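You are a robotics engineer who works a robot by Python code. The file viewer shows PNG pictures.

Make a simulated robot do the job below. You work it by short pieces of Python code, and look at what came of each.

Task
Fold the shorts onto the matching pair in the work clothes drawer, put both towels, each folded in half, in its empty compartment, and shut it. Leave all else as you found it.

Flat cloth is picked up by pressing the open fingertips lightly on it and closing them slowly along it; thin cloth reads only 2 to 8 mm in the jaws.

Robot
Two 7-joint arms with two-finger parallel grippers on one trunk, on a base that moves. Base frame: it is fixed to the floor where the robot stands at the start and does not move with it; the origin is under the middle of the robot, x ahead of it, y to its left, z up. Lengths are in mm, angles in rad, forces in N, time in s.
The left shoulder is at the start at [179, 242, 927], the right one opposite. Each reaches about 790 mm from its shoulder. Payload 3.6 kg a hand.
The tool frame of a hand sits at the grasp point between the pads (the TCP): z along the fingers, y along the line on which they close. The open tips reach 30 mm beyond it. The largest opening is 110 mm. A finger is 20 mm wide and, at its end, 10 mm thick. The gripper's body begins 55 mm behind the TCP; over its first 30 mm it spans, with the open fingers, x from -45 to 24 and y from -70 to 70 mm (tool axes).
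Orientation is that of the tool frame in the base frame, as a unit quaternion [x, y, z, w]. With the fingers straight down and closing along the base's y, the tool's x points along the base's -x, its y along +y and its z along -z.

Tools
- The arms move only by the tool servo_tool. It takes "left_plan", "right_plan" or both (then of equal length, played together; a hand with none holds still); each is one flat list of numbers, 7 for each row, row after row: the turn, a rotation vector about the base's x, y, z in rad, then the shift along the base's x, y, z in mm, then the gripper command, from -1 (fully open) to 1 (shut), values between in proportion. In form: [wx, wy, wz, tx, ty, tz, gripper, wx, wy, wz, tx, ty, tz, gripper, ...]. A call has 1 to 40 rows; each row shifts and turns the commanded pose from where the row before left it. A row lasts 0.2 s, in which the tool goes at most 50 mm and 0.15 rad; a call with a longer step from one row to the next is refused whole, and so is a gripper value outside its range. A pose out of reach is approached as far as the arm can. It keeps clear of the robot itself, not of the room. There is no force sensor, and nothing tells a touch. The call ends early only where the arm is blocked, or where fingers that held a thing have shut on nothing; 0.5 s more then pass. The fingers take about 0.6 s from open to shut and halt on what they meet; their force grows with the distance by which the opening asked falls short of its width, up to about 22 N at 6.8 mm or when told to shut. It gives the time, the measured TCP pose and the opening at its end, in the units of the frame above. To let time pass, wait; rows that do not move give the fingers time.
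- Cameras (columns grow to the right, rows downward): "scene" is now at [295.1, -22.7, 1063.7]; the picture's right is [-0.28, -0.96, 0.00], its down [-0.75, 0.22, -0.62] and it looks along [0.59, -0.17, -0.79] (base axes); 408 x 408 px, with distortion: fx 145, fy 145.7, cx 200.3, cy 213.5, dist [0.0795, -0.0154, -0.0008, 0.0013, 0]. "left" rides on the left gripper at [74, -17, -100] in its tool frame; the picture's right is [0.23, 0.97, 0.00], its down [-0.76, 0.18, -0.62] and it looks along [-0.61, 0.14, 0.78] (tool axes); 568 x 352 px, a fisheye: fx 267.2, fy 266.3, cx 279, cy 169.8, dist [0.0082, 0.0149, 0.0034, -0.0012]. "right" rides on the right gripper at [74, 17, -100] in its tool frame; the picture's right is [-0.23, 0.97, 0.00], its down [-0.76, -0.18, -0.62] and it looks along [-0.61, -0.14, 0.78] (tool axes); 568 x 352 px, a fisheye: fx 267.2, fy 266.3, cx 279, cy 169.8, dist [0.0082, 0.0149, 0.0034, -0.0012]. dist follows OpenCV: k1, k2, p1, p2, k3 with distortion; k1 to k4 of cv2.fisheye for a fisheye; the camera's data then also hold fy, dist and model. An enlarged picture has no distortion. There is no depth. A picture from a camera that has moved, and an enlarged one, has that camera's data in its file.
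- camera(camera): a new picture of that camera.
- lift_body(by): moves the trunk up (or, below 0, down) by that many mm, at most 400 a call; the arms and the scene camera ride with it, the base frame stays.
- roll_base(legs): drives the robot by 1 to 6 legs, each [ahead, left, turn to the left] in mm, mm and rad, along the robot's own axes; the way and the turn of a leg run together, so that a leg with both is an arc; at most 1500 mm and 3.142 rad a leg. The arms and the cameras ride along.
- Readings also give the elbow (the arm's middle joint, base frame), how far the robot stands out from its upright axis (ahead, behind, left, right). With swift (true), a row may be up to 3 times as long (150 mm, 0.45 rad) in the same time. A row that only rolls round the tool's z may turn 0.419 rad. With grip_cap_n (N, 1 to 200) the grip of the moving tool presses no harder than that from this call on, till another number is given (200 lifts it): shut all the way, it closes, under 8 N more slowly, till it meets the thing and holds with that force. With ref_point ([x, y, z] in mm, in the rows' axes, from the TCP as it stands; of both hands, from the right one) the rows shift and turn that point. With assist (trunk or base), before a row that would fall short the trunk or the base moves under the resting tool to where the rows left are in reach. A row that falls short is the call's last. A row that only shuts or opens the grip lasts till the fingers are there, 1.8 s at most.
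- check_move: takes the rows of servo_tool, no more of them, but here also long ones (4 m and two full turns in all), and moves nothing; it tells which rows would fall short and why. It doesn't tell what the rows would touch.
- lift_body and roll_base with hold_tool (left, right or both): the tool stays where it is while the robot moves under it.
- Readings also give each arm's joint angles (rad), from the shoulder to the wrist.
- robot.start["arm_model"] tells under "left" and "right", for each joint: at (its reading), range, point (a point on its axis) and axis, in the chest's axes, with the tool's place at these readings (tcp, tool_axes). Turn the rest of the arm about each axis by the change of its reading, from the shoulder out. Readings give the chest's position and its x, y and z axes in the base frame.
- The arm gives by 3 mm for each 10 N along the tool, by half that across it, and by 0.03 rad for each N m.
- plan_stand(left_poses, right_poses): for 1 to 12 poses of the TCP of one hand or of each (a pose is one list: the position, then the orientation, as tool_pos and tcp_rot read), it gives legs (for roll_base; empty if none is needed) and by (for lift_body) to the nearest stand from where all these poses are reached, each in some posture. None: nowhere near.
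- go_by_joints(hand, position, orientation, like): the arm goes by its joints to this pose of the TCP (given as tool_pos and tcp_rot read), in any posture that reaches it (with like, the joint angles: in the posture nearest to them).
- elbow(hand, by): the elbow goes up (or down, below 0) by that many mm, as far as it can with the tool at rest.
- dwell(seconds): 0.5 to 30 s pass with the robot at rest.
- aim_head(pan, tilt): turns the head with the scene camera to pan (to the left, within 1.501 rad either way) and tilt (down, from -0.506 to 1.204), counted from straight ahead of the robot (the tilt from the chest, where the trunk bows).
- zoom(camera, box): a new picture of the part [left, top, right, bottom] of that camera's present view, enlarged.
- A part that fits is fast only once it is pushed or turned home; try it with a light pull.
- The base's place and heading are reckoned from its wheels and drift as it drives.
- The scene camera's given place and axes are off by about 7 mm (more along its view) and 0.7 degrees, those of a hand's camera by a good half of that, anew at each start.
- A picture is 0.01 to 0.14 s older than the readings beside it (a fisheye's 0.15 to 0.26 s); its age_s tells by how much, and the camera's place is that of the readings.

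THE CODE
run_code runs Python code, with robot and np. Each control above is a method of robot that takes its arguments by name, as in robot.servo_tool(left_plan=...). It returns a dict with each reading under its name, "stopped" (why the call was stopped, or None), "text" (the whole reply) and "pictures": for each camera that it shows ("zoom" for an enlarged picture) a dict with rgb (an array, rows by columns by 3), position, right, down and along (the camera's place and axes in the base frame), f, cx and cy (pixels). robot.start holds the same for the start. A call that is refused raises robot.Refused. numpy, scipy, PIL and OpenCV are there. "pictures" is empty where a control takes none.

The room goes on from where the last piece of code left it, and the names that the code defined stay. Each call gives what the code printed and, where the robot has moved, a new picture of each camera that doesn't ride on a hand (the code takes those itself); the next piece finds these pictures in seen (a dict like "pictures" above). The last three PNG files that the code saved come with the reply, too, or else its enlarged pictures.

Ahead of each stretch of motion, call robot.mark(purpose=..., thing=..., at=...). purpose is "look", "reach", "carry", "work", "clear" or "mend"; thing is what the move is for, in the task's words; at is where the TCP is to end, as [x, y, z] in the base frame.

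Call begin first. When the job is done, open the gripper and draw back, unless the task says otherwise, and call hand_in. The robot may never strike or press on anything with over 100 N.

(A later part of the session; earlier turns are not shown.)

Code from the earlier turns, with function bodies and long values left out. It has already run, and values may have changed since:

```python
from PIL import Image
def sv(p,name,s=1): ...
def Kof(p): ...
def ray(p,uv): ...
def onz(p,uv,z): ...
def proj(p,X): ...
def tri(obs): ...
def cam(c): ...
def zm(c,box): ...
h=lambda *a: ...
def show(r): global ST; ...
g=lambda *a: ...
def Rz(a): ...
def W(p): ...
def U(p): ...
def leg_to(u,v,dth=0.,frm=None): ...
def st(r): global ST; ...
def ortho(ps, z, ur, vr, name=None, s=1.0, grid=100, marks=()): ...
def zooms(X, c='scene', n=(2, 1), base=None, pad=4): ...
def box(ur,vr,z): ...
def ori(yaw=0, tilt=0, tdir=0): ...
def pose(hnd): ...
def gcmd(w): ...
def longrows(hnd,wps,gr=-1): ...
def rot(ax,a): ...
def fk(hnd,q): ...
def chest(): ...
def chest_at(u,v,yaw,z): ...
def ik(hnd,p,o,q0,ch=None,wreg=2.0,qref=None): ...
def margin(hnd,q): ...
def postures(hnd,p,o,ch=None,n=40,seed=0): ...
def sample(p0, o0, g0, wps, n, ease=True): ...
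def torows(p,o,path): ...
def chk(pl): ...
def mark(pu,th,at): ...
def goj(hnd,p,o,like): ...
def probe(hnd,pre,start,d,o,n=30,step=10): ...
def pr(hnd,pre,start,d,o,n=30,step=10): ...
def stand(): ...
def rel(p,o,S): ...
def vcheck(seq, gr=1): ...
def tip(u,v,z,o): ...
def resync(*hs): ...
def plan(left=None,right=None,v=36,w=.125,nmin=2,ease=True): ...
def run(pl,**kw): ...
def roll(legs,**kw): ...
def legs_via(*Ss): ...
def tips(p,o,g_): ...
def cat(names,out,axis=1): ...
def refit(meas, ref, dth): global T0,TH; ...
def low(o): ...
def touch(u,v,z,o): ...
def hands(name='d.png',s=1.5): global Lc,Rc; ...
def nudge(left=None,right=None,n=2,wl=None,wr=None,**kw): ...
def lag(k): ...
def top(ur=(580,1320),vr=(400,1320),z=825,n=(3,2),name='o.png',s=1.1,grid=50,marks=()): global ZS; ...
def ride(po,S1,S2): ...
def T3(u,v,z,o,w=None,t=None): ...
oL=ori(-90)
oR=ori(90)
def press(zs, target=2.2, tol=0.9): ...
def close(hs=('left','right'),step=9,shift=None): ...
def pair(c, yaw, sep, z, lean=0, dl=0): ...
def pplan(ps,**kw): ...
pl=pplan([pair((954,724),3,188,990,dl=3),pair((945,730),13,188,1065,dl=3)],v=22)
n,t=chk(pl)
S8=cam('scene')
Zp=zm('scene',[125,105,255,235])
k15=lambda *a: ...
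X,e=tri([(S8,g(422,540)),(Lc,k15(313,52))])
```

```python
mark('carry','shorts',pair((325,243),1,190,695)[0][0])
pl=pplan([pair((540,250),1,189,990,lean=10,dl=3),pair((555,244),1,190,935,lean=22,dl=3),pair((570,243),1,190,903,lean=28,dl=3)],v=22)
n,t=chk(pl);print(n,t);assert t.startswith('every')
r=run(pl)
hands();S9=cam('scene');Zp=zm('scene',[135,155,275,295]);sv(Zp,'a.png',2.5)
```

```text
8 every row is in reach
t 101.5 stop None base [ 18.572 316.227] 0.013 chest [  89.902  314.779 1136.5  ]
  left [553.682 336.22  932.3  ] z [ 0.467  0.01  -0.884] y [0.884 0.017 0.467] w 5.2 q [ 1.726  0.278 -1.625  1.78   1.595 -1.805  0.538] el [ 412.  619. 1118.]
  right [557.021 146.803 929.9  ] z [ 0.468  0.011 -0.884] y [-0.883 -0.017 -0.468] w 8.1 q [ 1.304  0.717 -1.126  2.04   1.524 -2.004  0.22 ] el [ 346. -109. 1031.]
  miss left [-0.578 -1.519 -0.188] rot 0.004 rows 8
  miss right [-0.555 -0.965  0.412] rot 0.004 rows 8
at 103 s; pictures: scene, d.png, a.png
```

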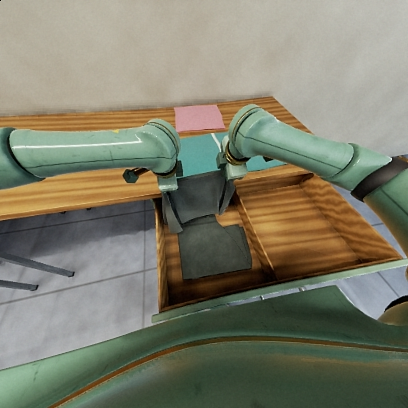

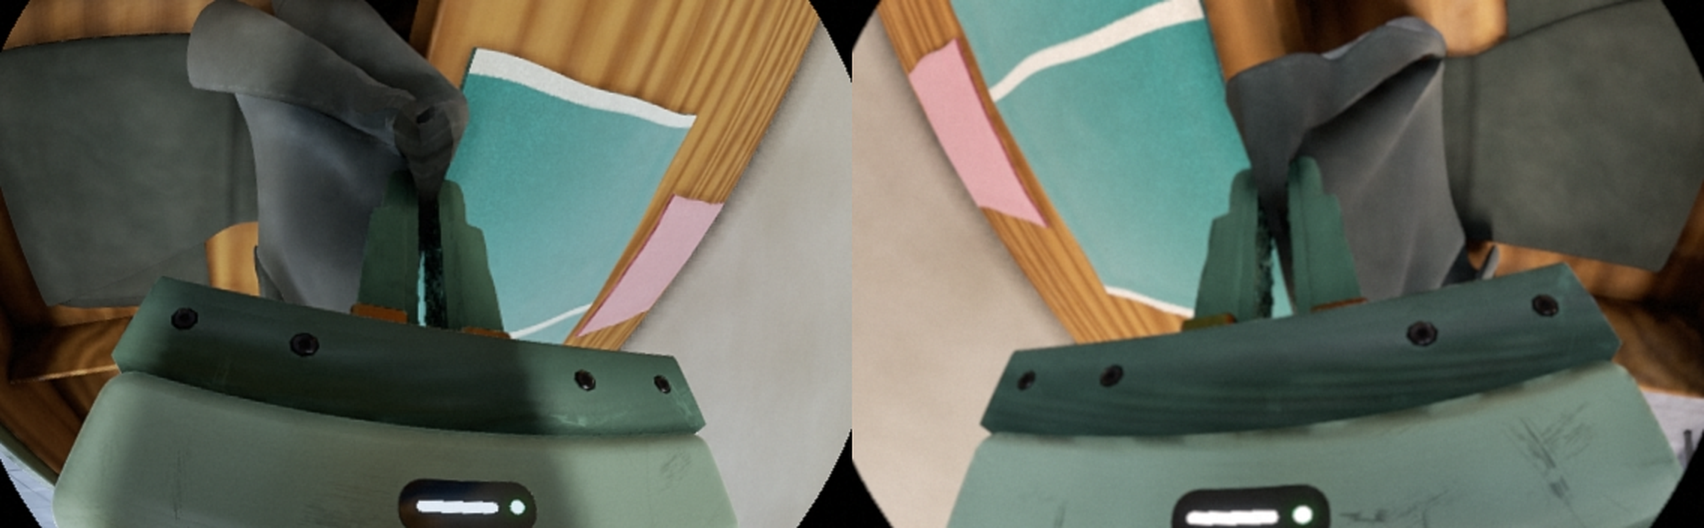

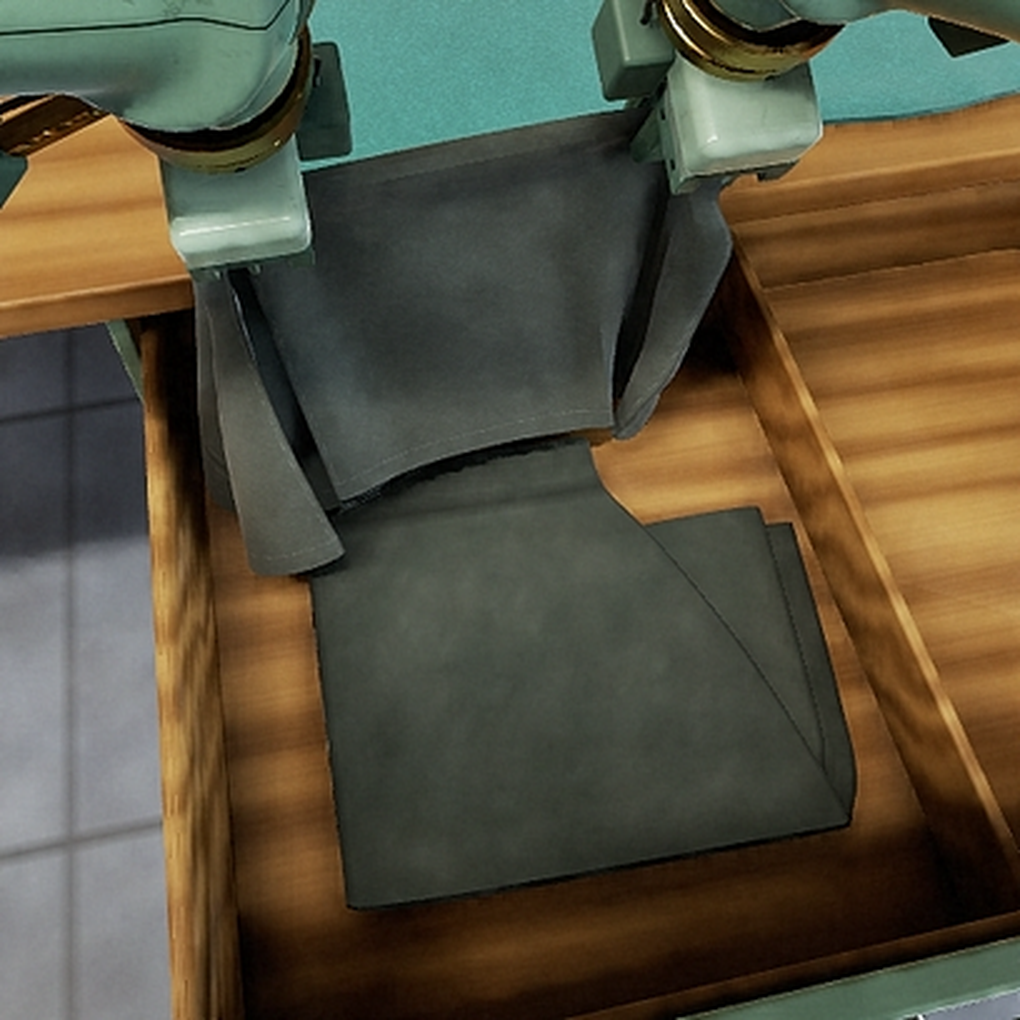

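```python
mark('mend','shorts',pair((550,243),1,191,915,lean=-16)[0][0])
pl=pplan([pair((550,243),1,191,918,lean=-16,dl=3)],v=22,w=.1)
n,t=chk(pl);print(n,t);assert t.startswith('every')
r=run(pl)
hands();S9=cam('scene');Zp=zm('scene',[135,155,275,295]);sv(Zp,'a.png',2.5)
```

```text
8 every row is in reach
t 104.9 stop None base [ 18.572 316.227] 0.013 chest [  89.928  314.682 1136.5  ]
  left [557.193 336.63  949.8  ] z [-0.275 -0.002 -0.961] y [ 0.961  0.011 -0.275] w 5.2 q [ 1.77   0.075 -1.574  1.044  2.546 -2.143  0.155] el [ 419.  556. 1133.]
  right [559.74  146.693 946.8  ] z [-0.277 -0.001 -0.961] y [-0.961 -0.014  0.277] w 8.4 q [ 1.646  0.503 -1.379  1.349  2.541 -2.368  0.188] el [ 399.  -48. 1103.]
  miss left [ 0.592 -2.    -0.038] rot 0.006 rows 8
  miss right [-0.195 -0.966 -0.038] rot 0.004 rows 8
at 106 s; pictures: scene, d.png, a.png
```

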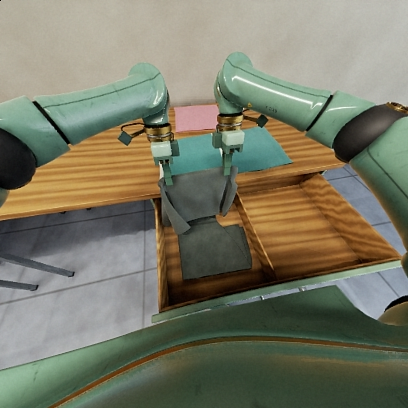

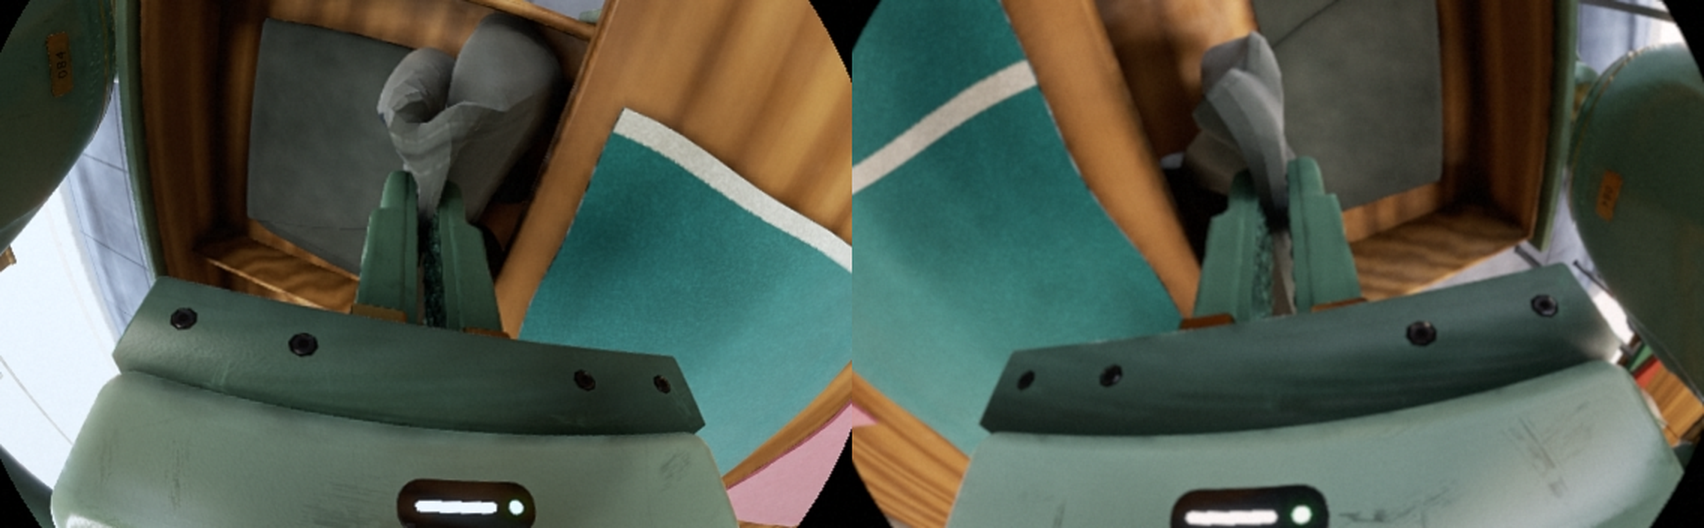

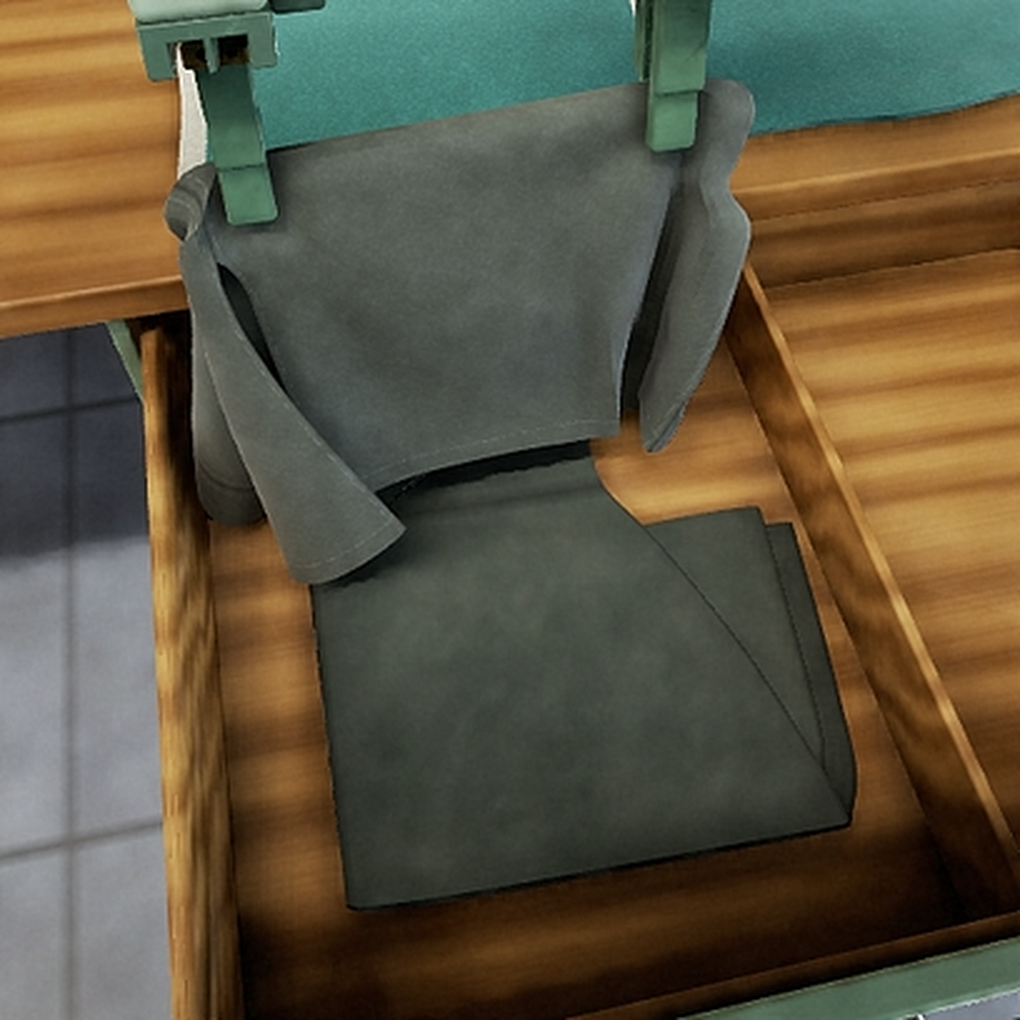

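```python
def br(p,gam=.6): return (255*(p['rgb']/255.)**gam).astype(np.uint8)
def svb(p,name,s=2,gam=.6):
    im=Image.fromarray(br(p,gam));im.resize((int(im.width*s),int(im.height*s)),Image.LANCZOS).save(name)
svb(zm('scene',[155,165,245,255]),'a.png',2.5)
svb(zm('left',[220,0,410,170]),'b.png',1.8)
svb(zm('right',[170,0,340,170]),'c.png',1.8)
```

```text
at 106 s; pictures: a.png, b.png, c.png
```

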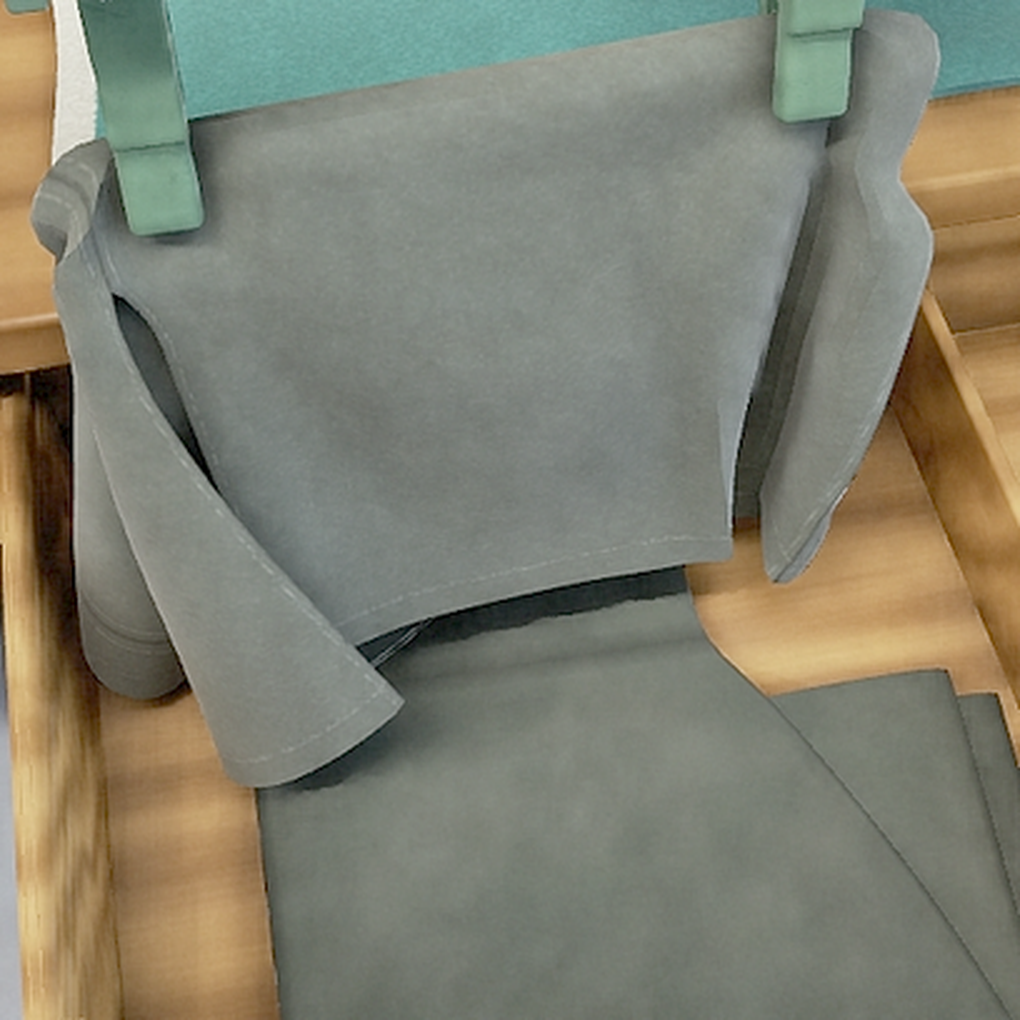

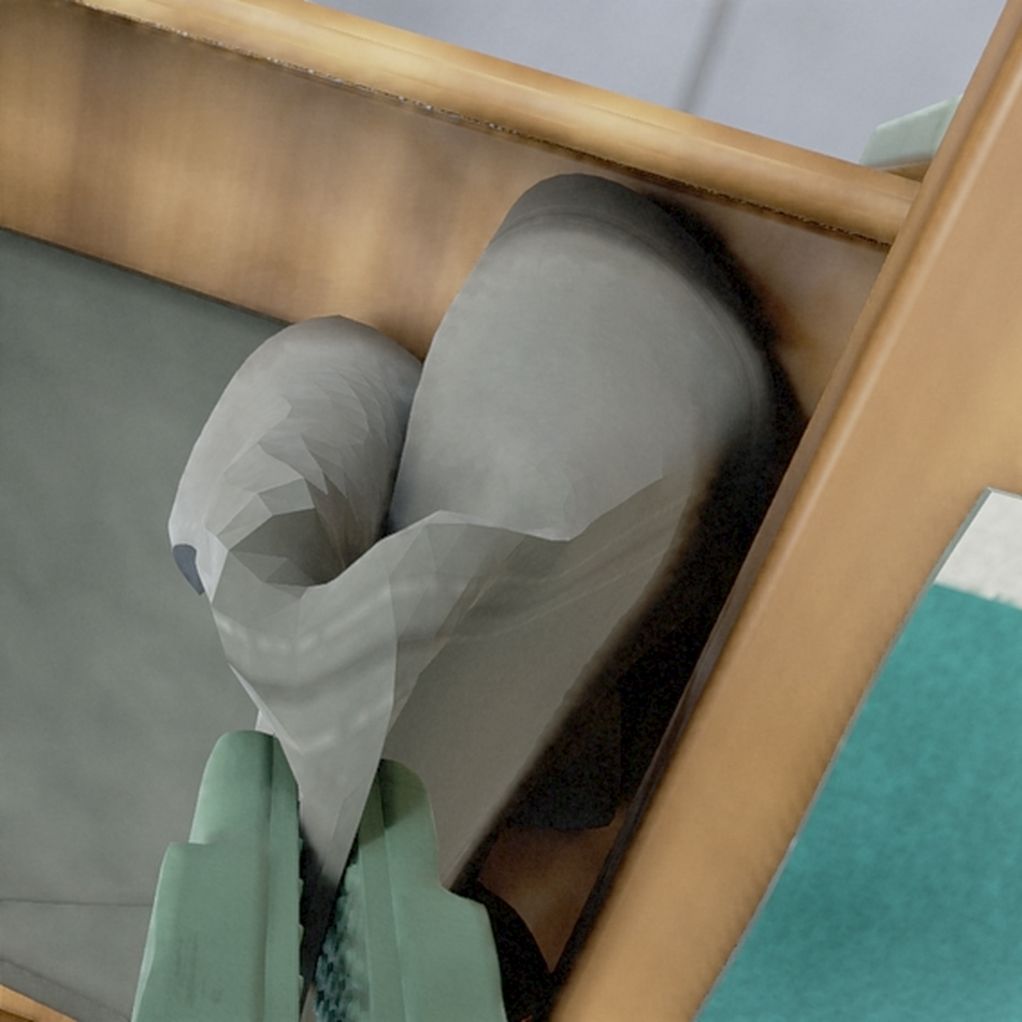

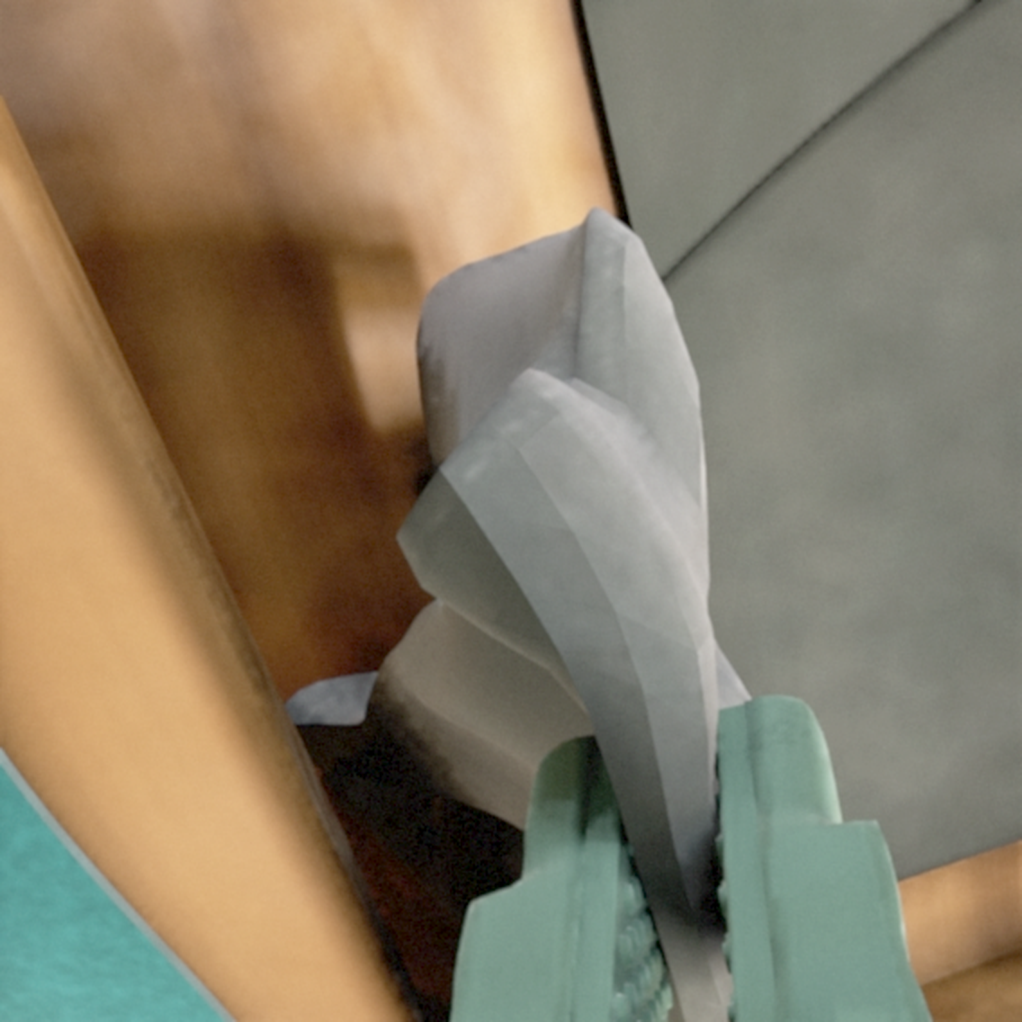

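```python
mark('mend','shorts',pair((515,243),1,190,1075)[0][0])
pl=pplan([pair((530,243),1,190,990,lean=-6,dl=3),pair((515,243),1,190,1075,dl=3)],v=26)
n,t=chk(pl);print(n,t);assert t.startswith('every')
r=run(pl)
hands();svb(zm('scene',[120,100,280,280]),'a.png',2.5,.7)
```

```text
7 every row is in reach
t 107.8 stop None base [ 18.572 316.227] 0.013 chest [  90.508  314.835 1136.   ]
  left [ 513.945  336.697 1107.   ] z [-0.002  0.001 -1.   ] y [ 1.     0.014 -0.002] w 5.2 q [ 2.136  0.204 -1.541  1.428  2.655 -2.138  0.424] el [ 396.  596. 1245.]
  right [ 516.409  147.463 1105.1  ] z [-0.001  0.006 -1.   ] y [-1.    -0.015  0.001] w 8.1 q [ 2.021  0.642 -1.391  1.693  2.719 -2.375  0.428] el [ 371.  -87. 1204.]
  miss left [ 0.603 -1.288 -1.   ] rot 0.004 rows 7
  miss right [-0.249 -0.552  0.1  ] rot 0.006 rows 7
at 109 s; pictures: scene, d.png, a.png
```

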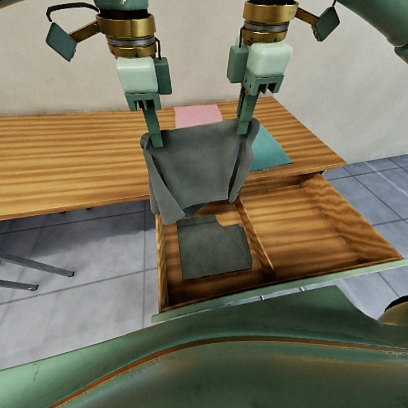

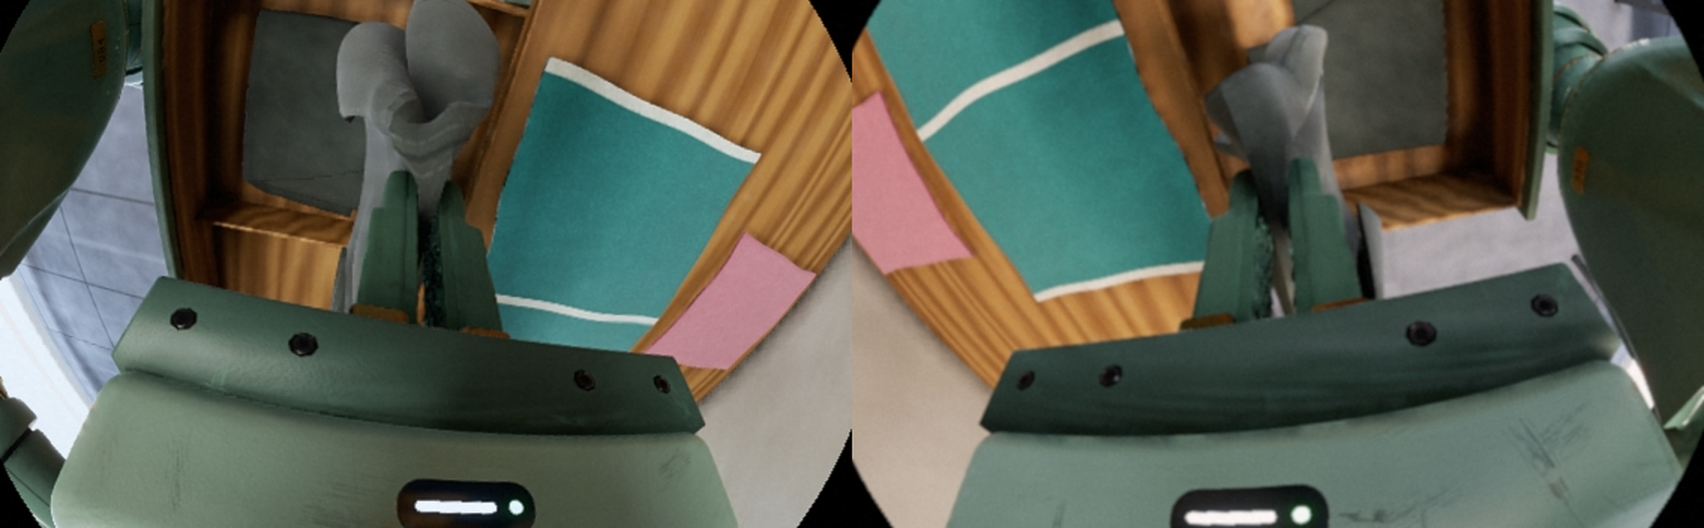

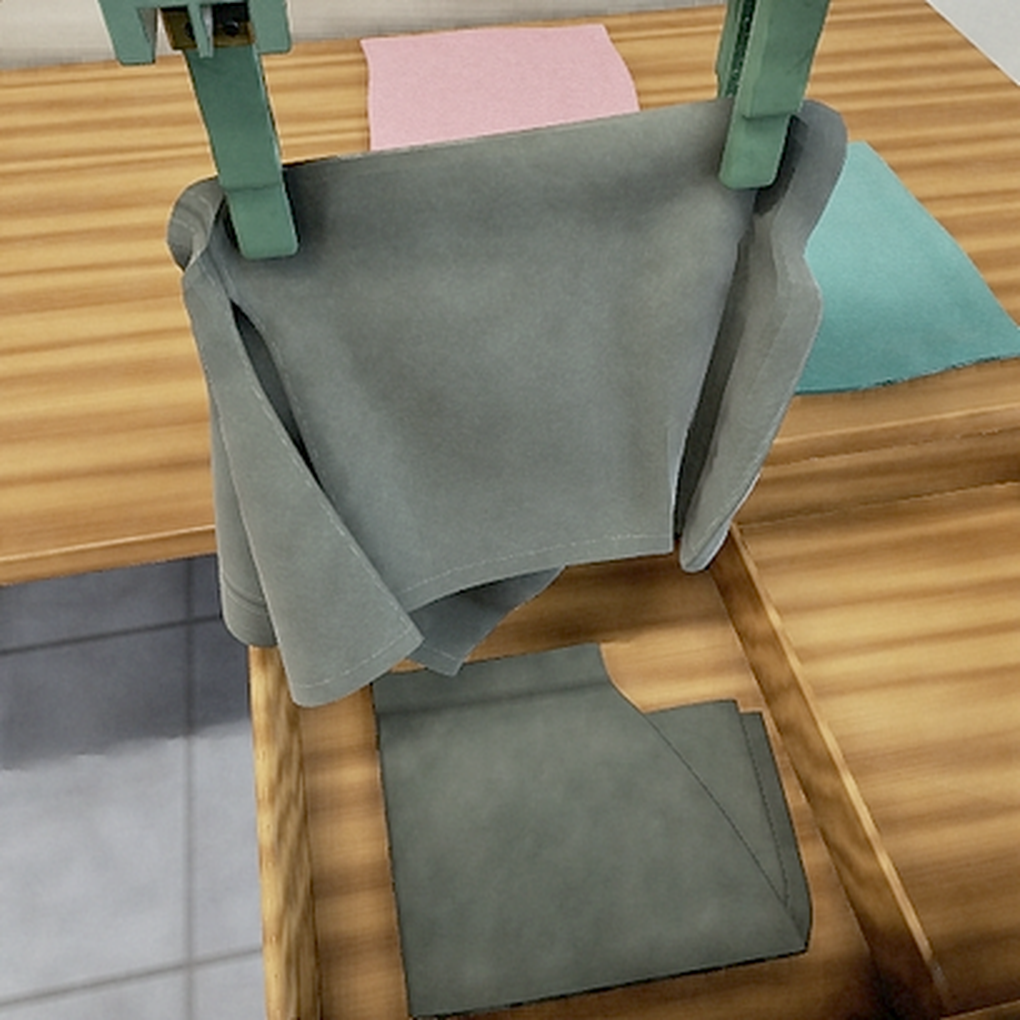

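```python
mark('mend','shorts',[800,760,880])
r=roll(legs_via((10,830,0),(410,830,0)))
hands();svb(cam('scene'),'s.png',2.5,.8)
_=top(ur=(560,1320),vr=(250,1320),s=.9)
```

```text
t 117.6 stop None base [412.549 819.713] 0.02 chest [ 482.721  821.476 1136.   ]
  left [ 905.566  845.974 1107.3  ] z [-0.003  0.002 -1.   ] y [ 1.     0.02  -0.003] w 5.2 q [ 2.136  0.204 -1.541  1.429  2.655 -2.136  0.424] el [ 786. 1104. 1245.]
  right [ 909.608  656.639 1104.6  ] z [-0.004  0.005 -1.   ] y [-1.    -0.023  0.003] w 8.1 q [ 2.021  0.644 -1.391  1.695  2.717 -2.375  0.428] el [ 766.  422. 1204.]
at 118 s; pictures: scene, d.png, s.png, o.png
```

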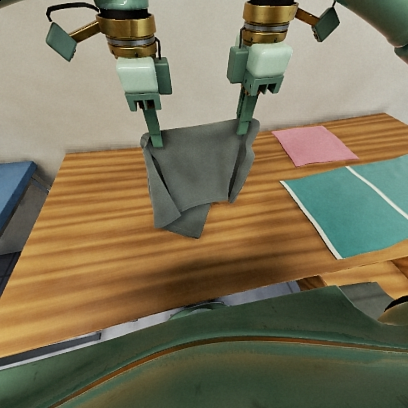

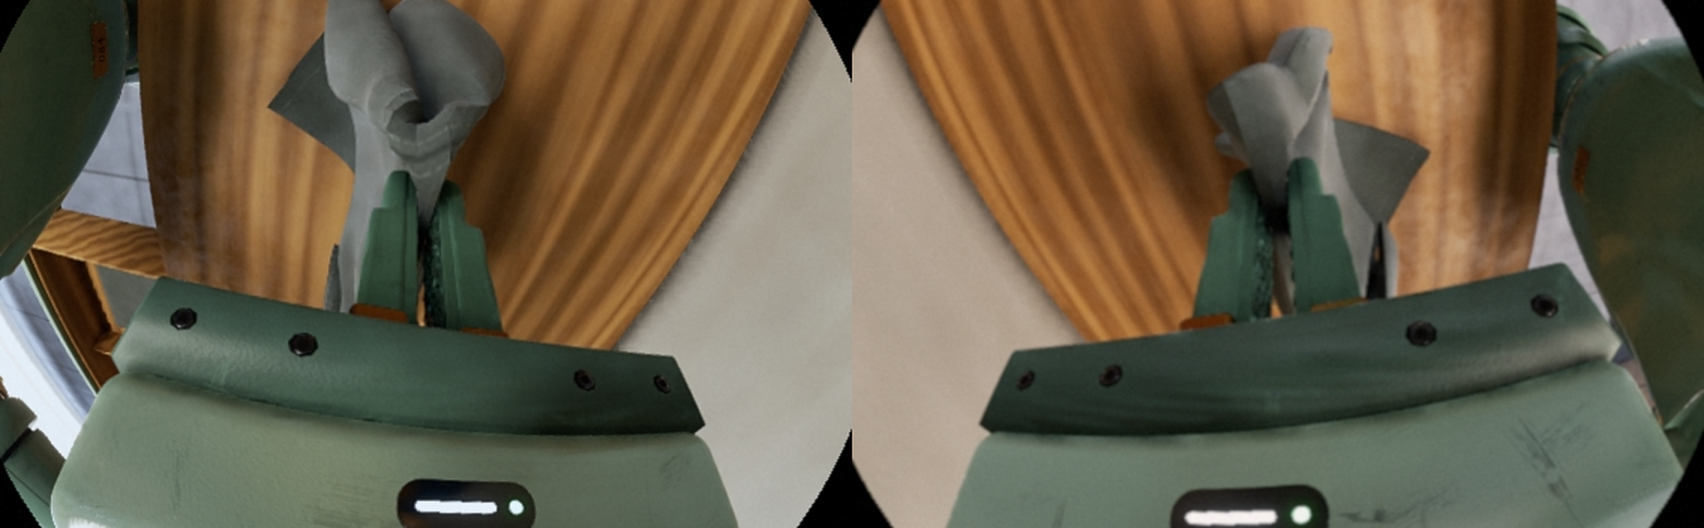

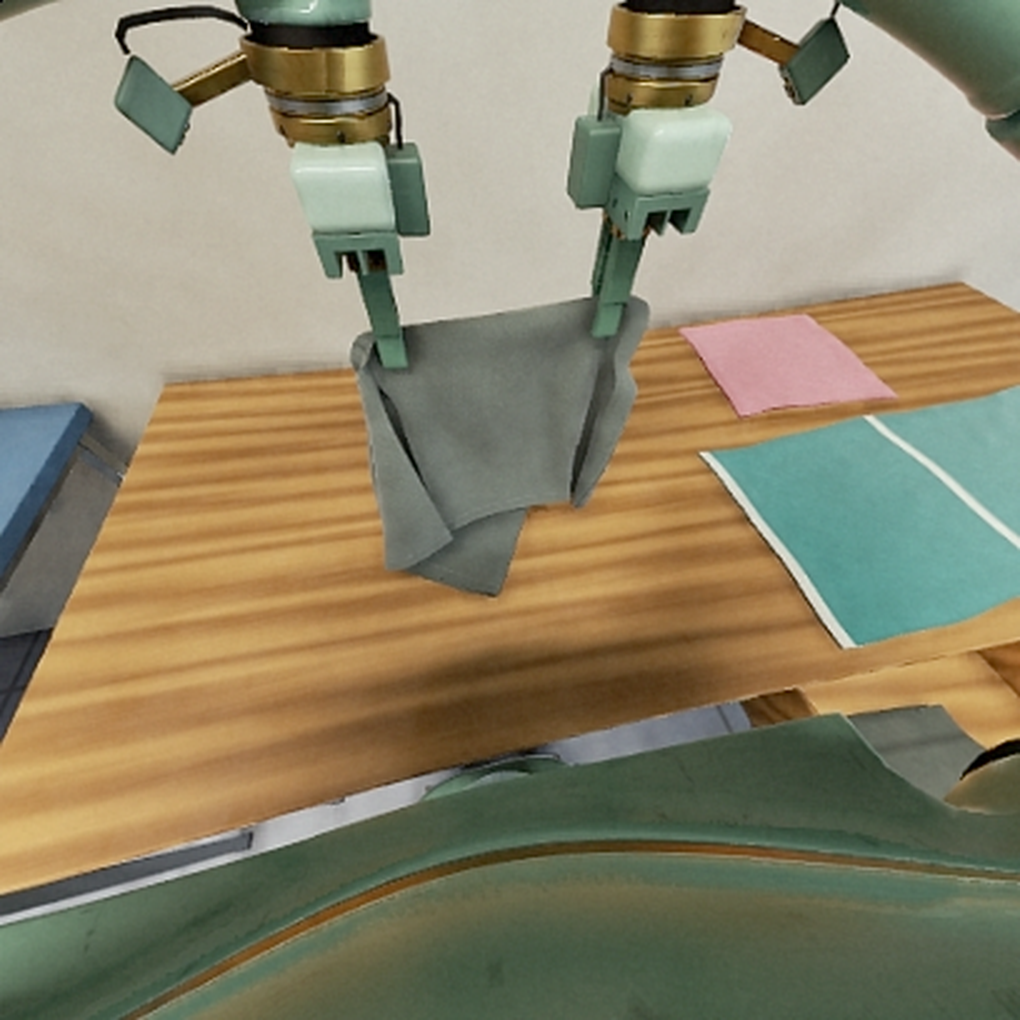

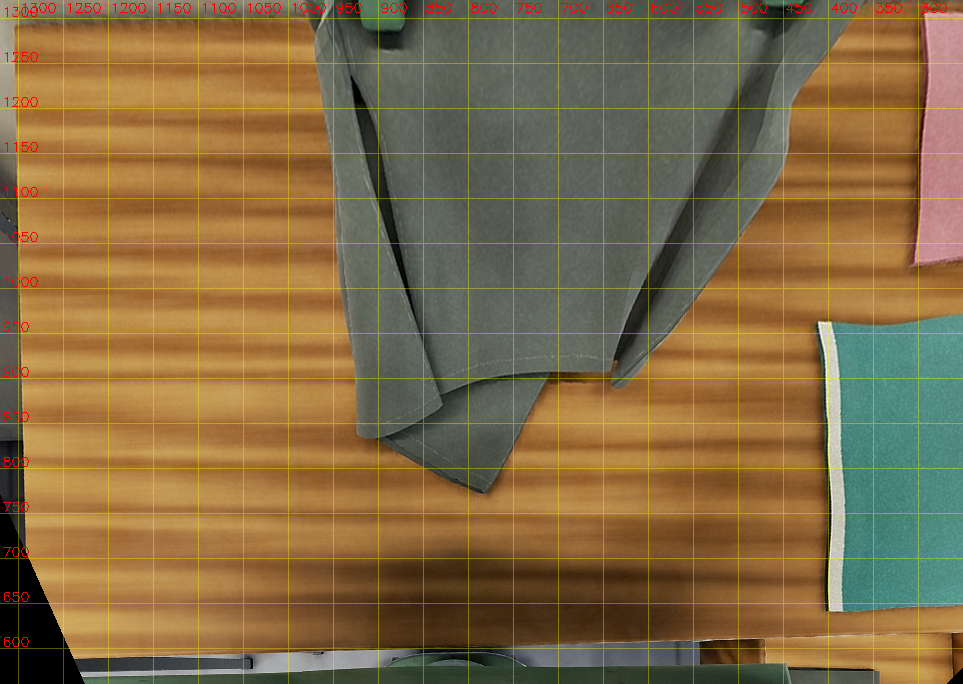

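```python
refit((962,411),(957,400),.022);print(stand())
mark('mend','shorts',pair((750,790),0,190,850)[0][0])
pl=pplan([pair((990,780),0,190,1068,dl=3),pair((930,790),0,190,1030,dl=3),pair((820,790),0,190,930,dl=3),pair((745,790),0,190,852,dl=3)],v=28)
n,t=chk(pl);print(n,t);assert t.startswith('every')
r=run(pl)
pl=plan(left=[(None,None,60,2),T3(760,890,905,oL,60),T3(850,1010,930,oL,50)],right=[(None,None,60,2),T3(760,690,905,oR,60),T3(850,560,930,oR,50)],v=36)
n,t=chk(pl);print(n,t);assert t.startswith('every')
r=run(pl)
_=top(ur=(600,1200),vr=(450,1100),s=1.5,n=(2,2),z=835)
svb(zm('scene',[140,160,250,270]),'a.png',2.5,.7)
```

```text
(np.float64(416.67252609124273), np.float64(820.7012835382044), np.float64(-0.11459155902616315))
17 every row is in reach
t 122.4 stop None base [416.575 820.678] -0.002 chest [ 486.019  821.025 1136.6  ]
  left [743.588 884.199 885.1  ] z [ 0.004  0.005 -1.   ] y [1.    0.002 0.004] w 5.2 q [ 1.707  0.426 -1.731  2.286  1.955 -1.777  0.859] el [ 800. 1165. 1110.]
  right [743.565 695.256 882.6  ] z [ 0.002 -0.001 -1.   ] y [-1.    -0.001 -0.002] w 8.1 q [ 1.475  0.674 -1.522  2.402  1.988 -2.025  0.813] el [ 755.  406. 1058.]
  miss left [-1.412 -0.801  0.1  ] rot 0.006 rows 17
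  miss right [-1.435  0.256  0.6  ] rot 0.002 rows 17
10 every row is in reach
t 125.9 stop None base [416.478 820.655] -0.002 chest [ 485.097  821.009 1137.1  ]
  left [ 849.038 1010.249  960.6  ] z [-0.002 -0.003 -1.   ] y [ 1.     0.001 -0.002] w 49.9 q [ 1.824  0.846 -1.576  2.107  2.244 -1.922  0.312] el [ 733. 1277. 1146.]
  right [848.582 559.652 961.   ] z [ 0.003 -0.005 -1.   ] y [-1.    -0.002 -0.003] w 50.2 q [ 1.564  1.031 -1.265  2.121  2.295 -2.161  0.248] el [ 685.  326. 1105.]
  miss left [-0.962  0.249  0.6  ] rot 0.004 rows 10
  miss right [-1.418 -0.348  1.   ] rot 0.007 rows 10
at 126 s; pictures: scene, o.png, a.png
```

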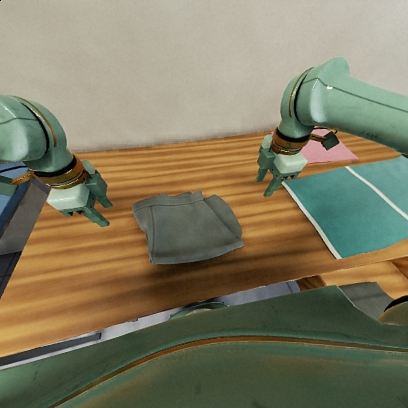

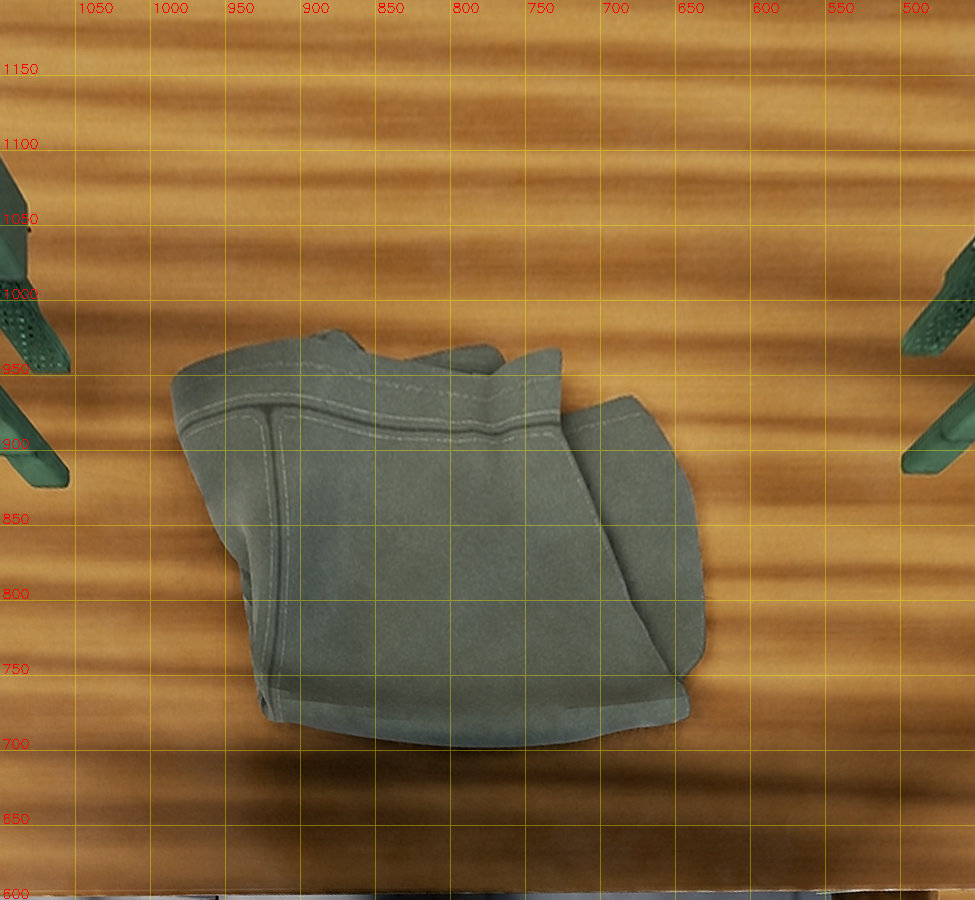

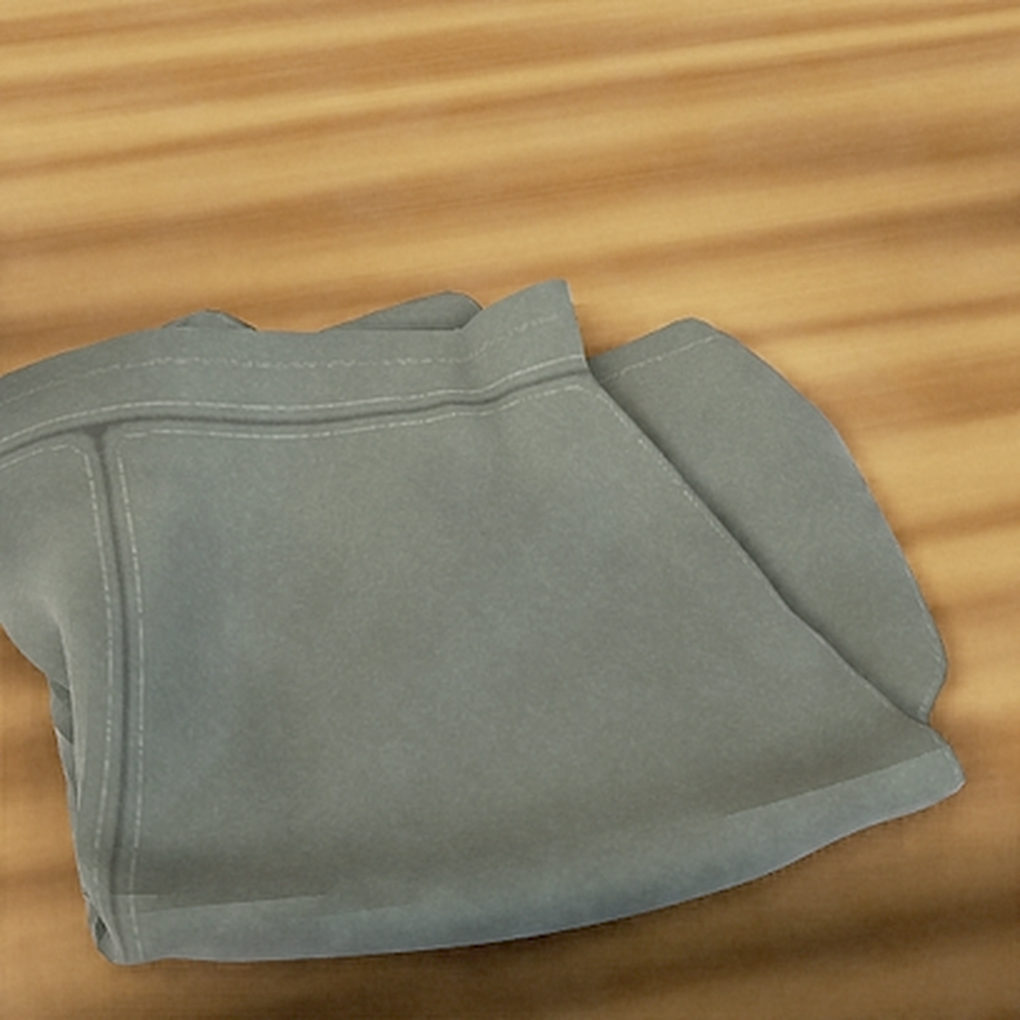

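```python
oI=ori(-240)
mark('mend','shorts',tip(922,752,824,oR)[0])
pl=plan(left=[T3(890,1030,930,ori(-150),50),T3(950,1020,925,ori(-215),44,3),T3(970,1010,920,oI,44,3)],right=[T3(900,690,900,oR,44),T3(922,752,850,oR,40,3),T3(922,752,823,oR,40,3)],v=30)
n,t=chk(pl);print(n,t);assert t.startswith('every')
r=run(pl)
press(('right',),target=1.8,tol=1.0)
hands()
```

```text
39 every row is in reach
t 133.9 stop None base [416.575 820.678] -0.002 chest [ 485.848  820.881 1135.5  ]
  left [ 969.198 1010.553  950.4  ] z [-0.001 -0.002 -1.   ] y [-0.866 -0.501  0.002] w 43.8 q [ 1.417  0.548 -1.011  1.567  2.229 -2.491 -2.332] el [ 774. 1204. 1050.]
  right [921.715 752.086 854.5  ] z [-0.004 -0.002 -1.   ] y [-1.    -0.002  0.004] w 40.0 q [ 1.417  0.361 -1.374  1.6    1.92  -2.021  0.293] el [ 790.  495. 1033.]
  miss left [-0.802  0.553  0.4  ] rot 0.002 rows 39
  miss right [-0.285  0.086  1.5  ] rot 0.005 rows 39
{'right': array([-0.285,  0.086,  1.5  ])}
at 134 s; pictures: scene, d.png
```

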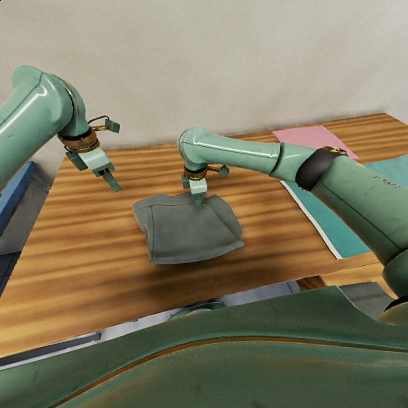

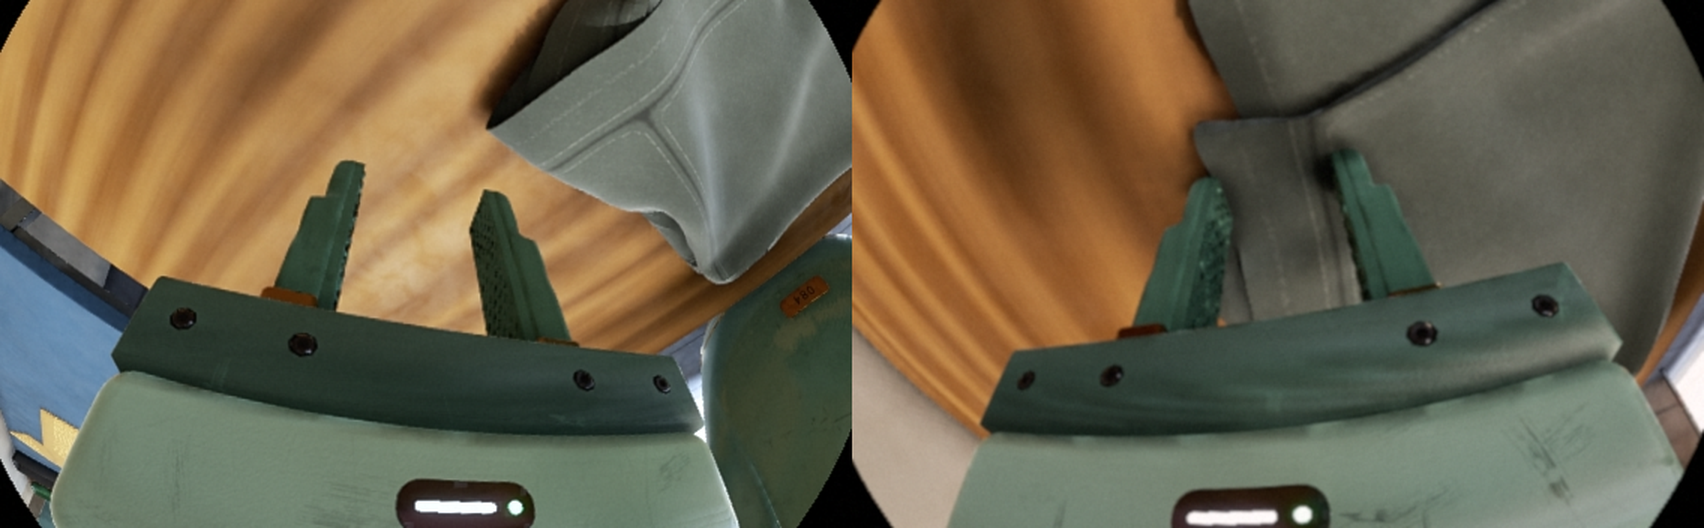

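```python
r=close(('right',),step=8)
if ST['right_gripper_width']>2:
    pl=plan(right=[T3(905,760,880,oR),T3(810,790,945,oR)],v=22)
    n,t=chk(pl);print(n,t);assert t.startswith('every')
    r=run(pl)
hands()
_=top(ur=(600,1200),vr=(450,1100),s=1.5,n=(2,2),z=835)
```

```text
t 135.7 stop None base [416.575 820.678] -0.001 chest [ 485.825  820.978 1135.4  ]
  left [ 969.174 1010.65   950.6  ] z [-0.001 -0.002 -1.   ] y [-0.865 -0.502  0.002] w 43.8 q [ 1.419  0.548 -1.011  1.567  2.229 -2.489 -2.33 ] el [ 774. 1204. 1050.]
  right [920.793 752.07  854.3  ] z [ 0.003 -0.002 -1.   ] y [-1.    -0.003 -0.003] w 2.9 q [ 1.417  0.363 -1.377  1.609  1.911 -2.019  0.298] el [ 790.  495. 1033.]
{'right': array([-1.207,  0.07 ,  1.3  ])}
9 every row is in reach
t 137.9 stop None base [416.575 820.678] -0.002 chest [ 485.774  820.76  1136.6  ]
  left [ 969.392 1010.599  950.4  ] z [-0.001 -0.002 -1.   ] y [-0.865 -0.502  0.002] w 43.8 q [ 1.414  0.546 -1.009  1.566  2.225 -2.489 -2.334] el [ 773. 1204. 1050.]
  right [809.216 789.211 974.5  ] z [-0.002 -0.003 -1.   ] y [-1.    -0.002  0.002] w 2.9 q [ 1.768  0.34  -1.463  2.009  2.309 -2.056  0.789] el [ 808.  502. 1136.]
  miss right [-0.784 -0.789 -0.5  ] rot 0.005 rows 9
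at 138 s; pictures: scene, d.png, o.png
```

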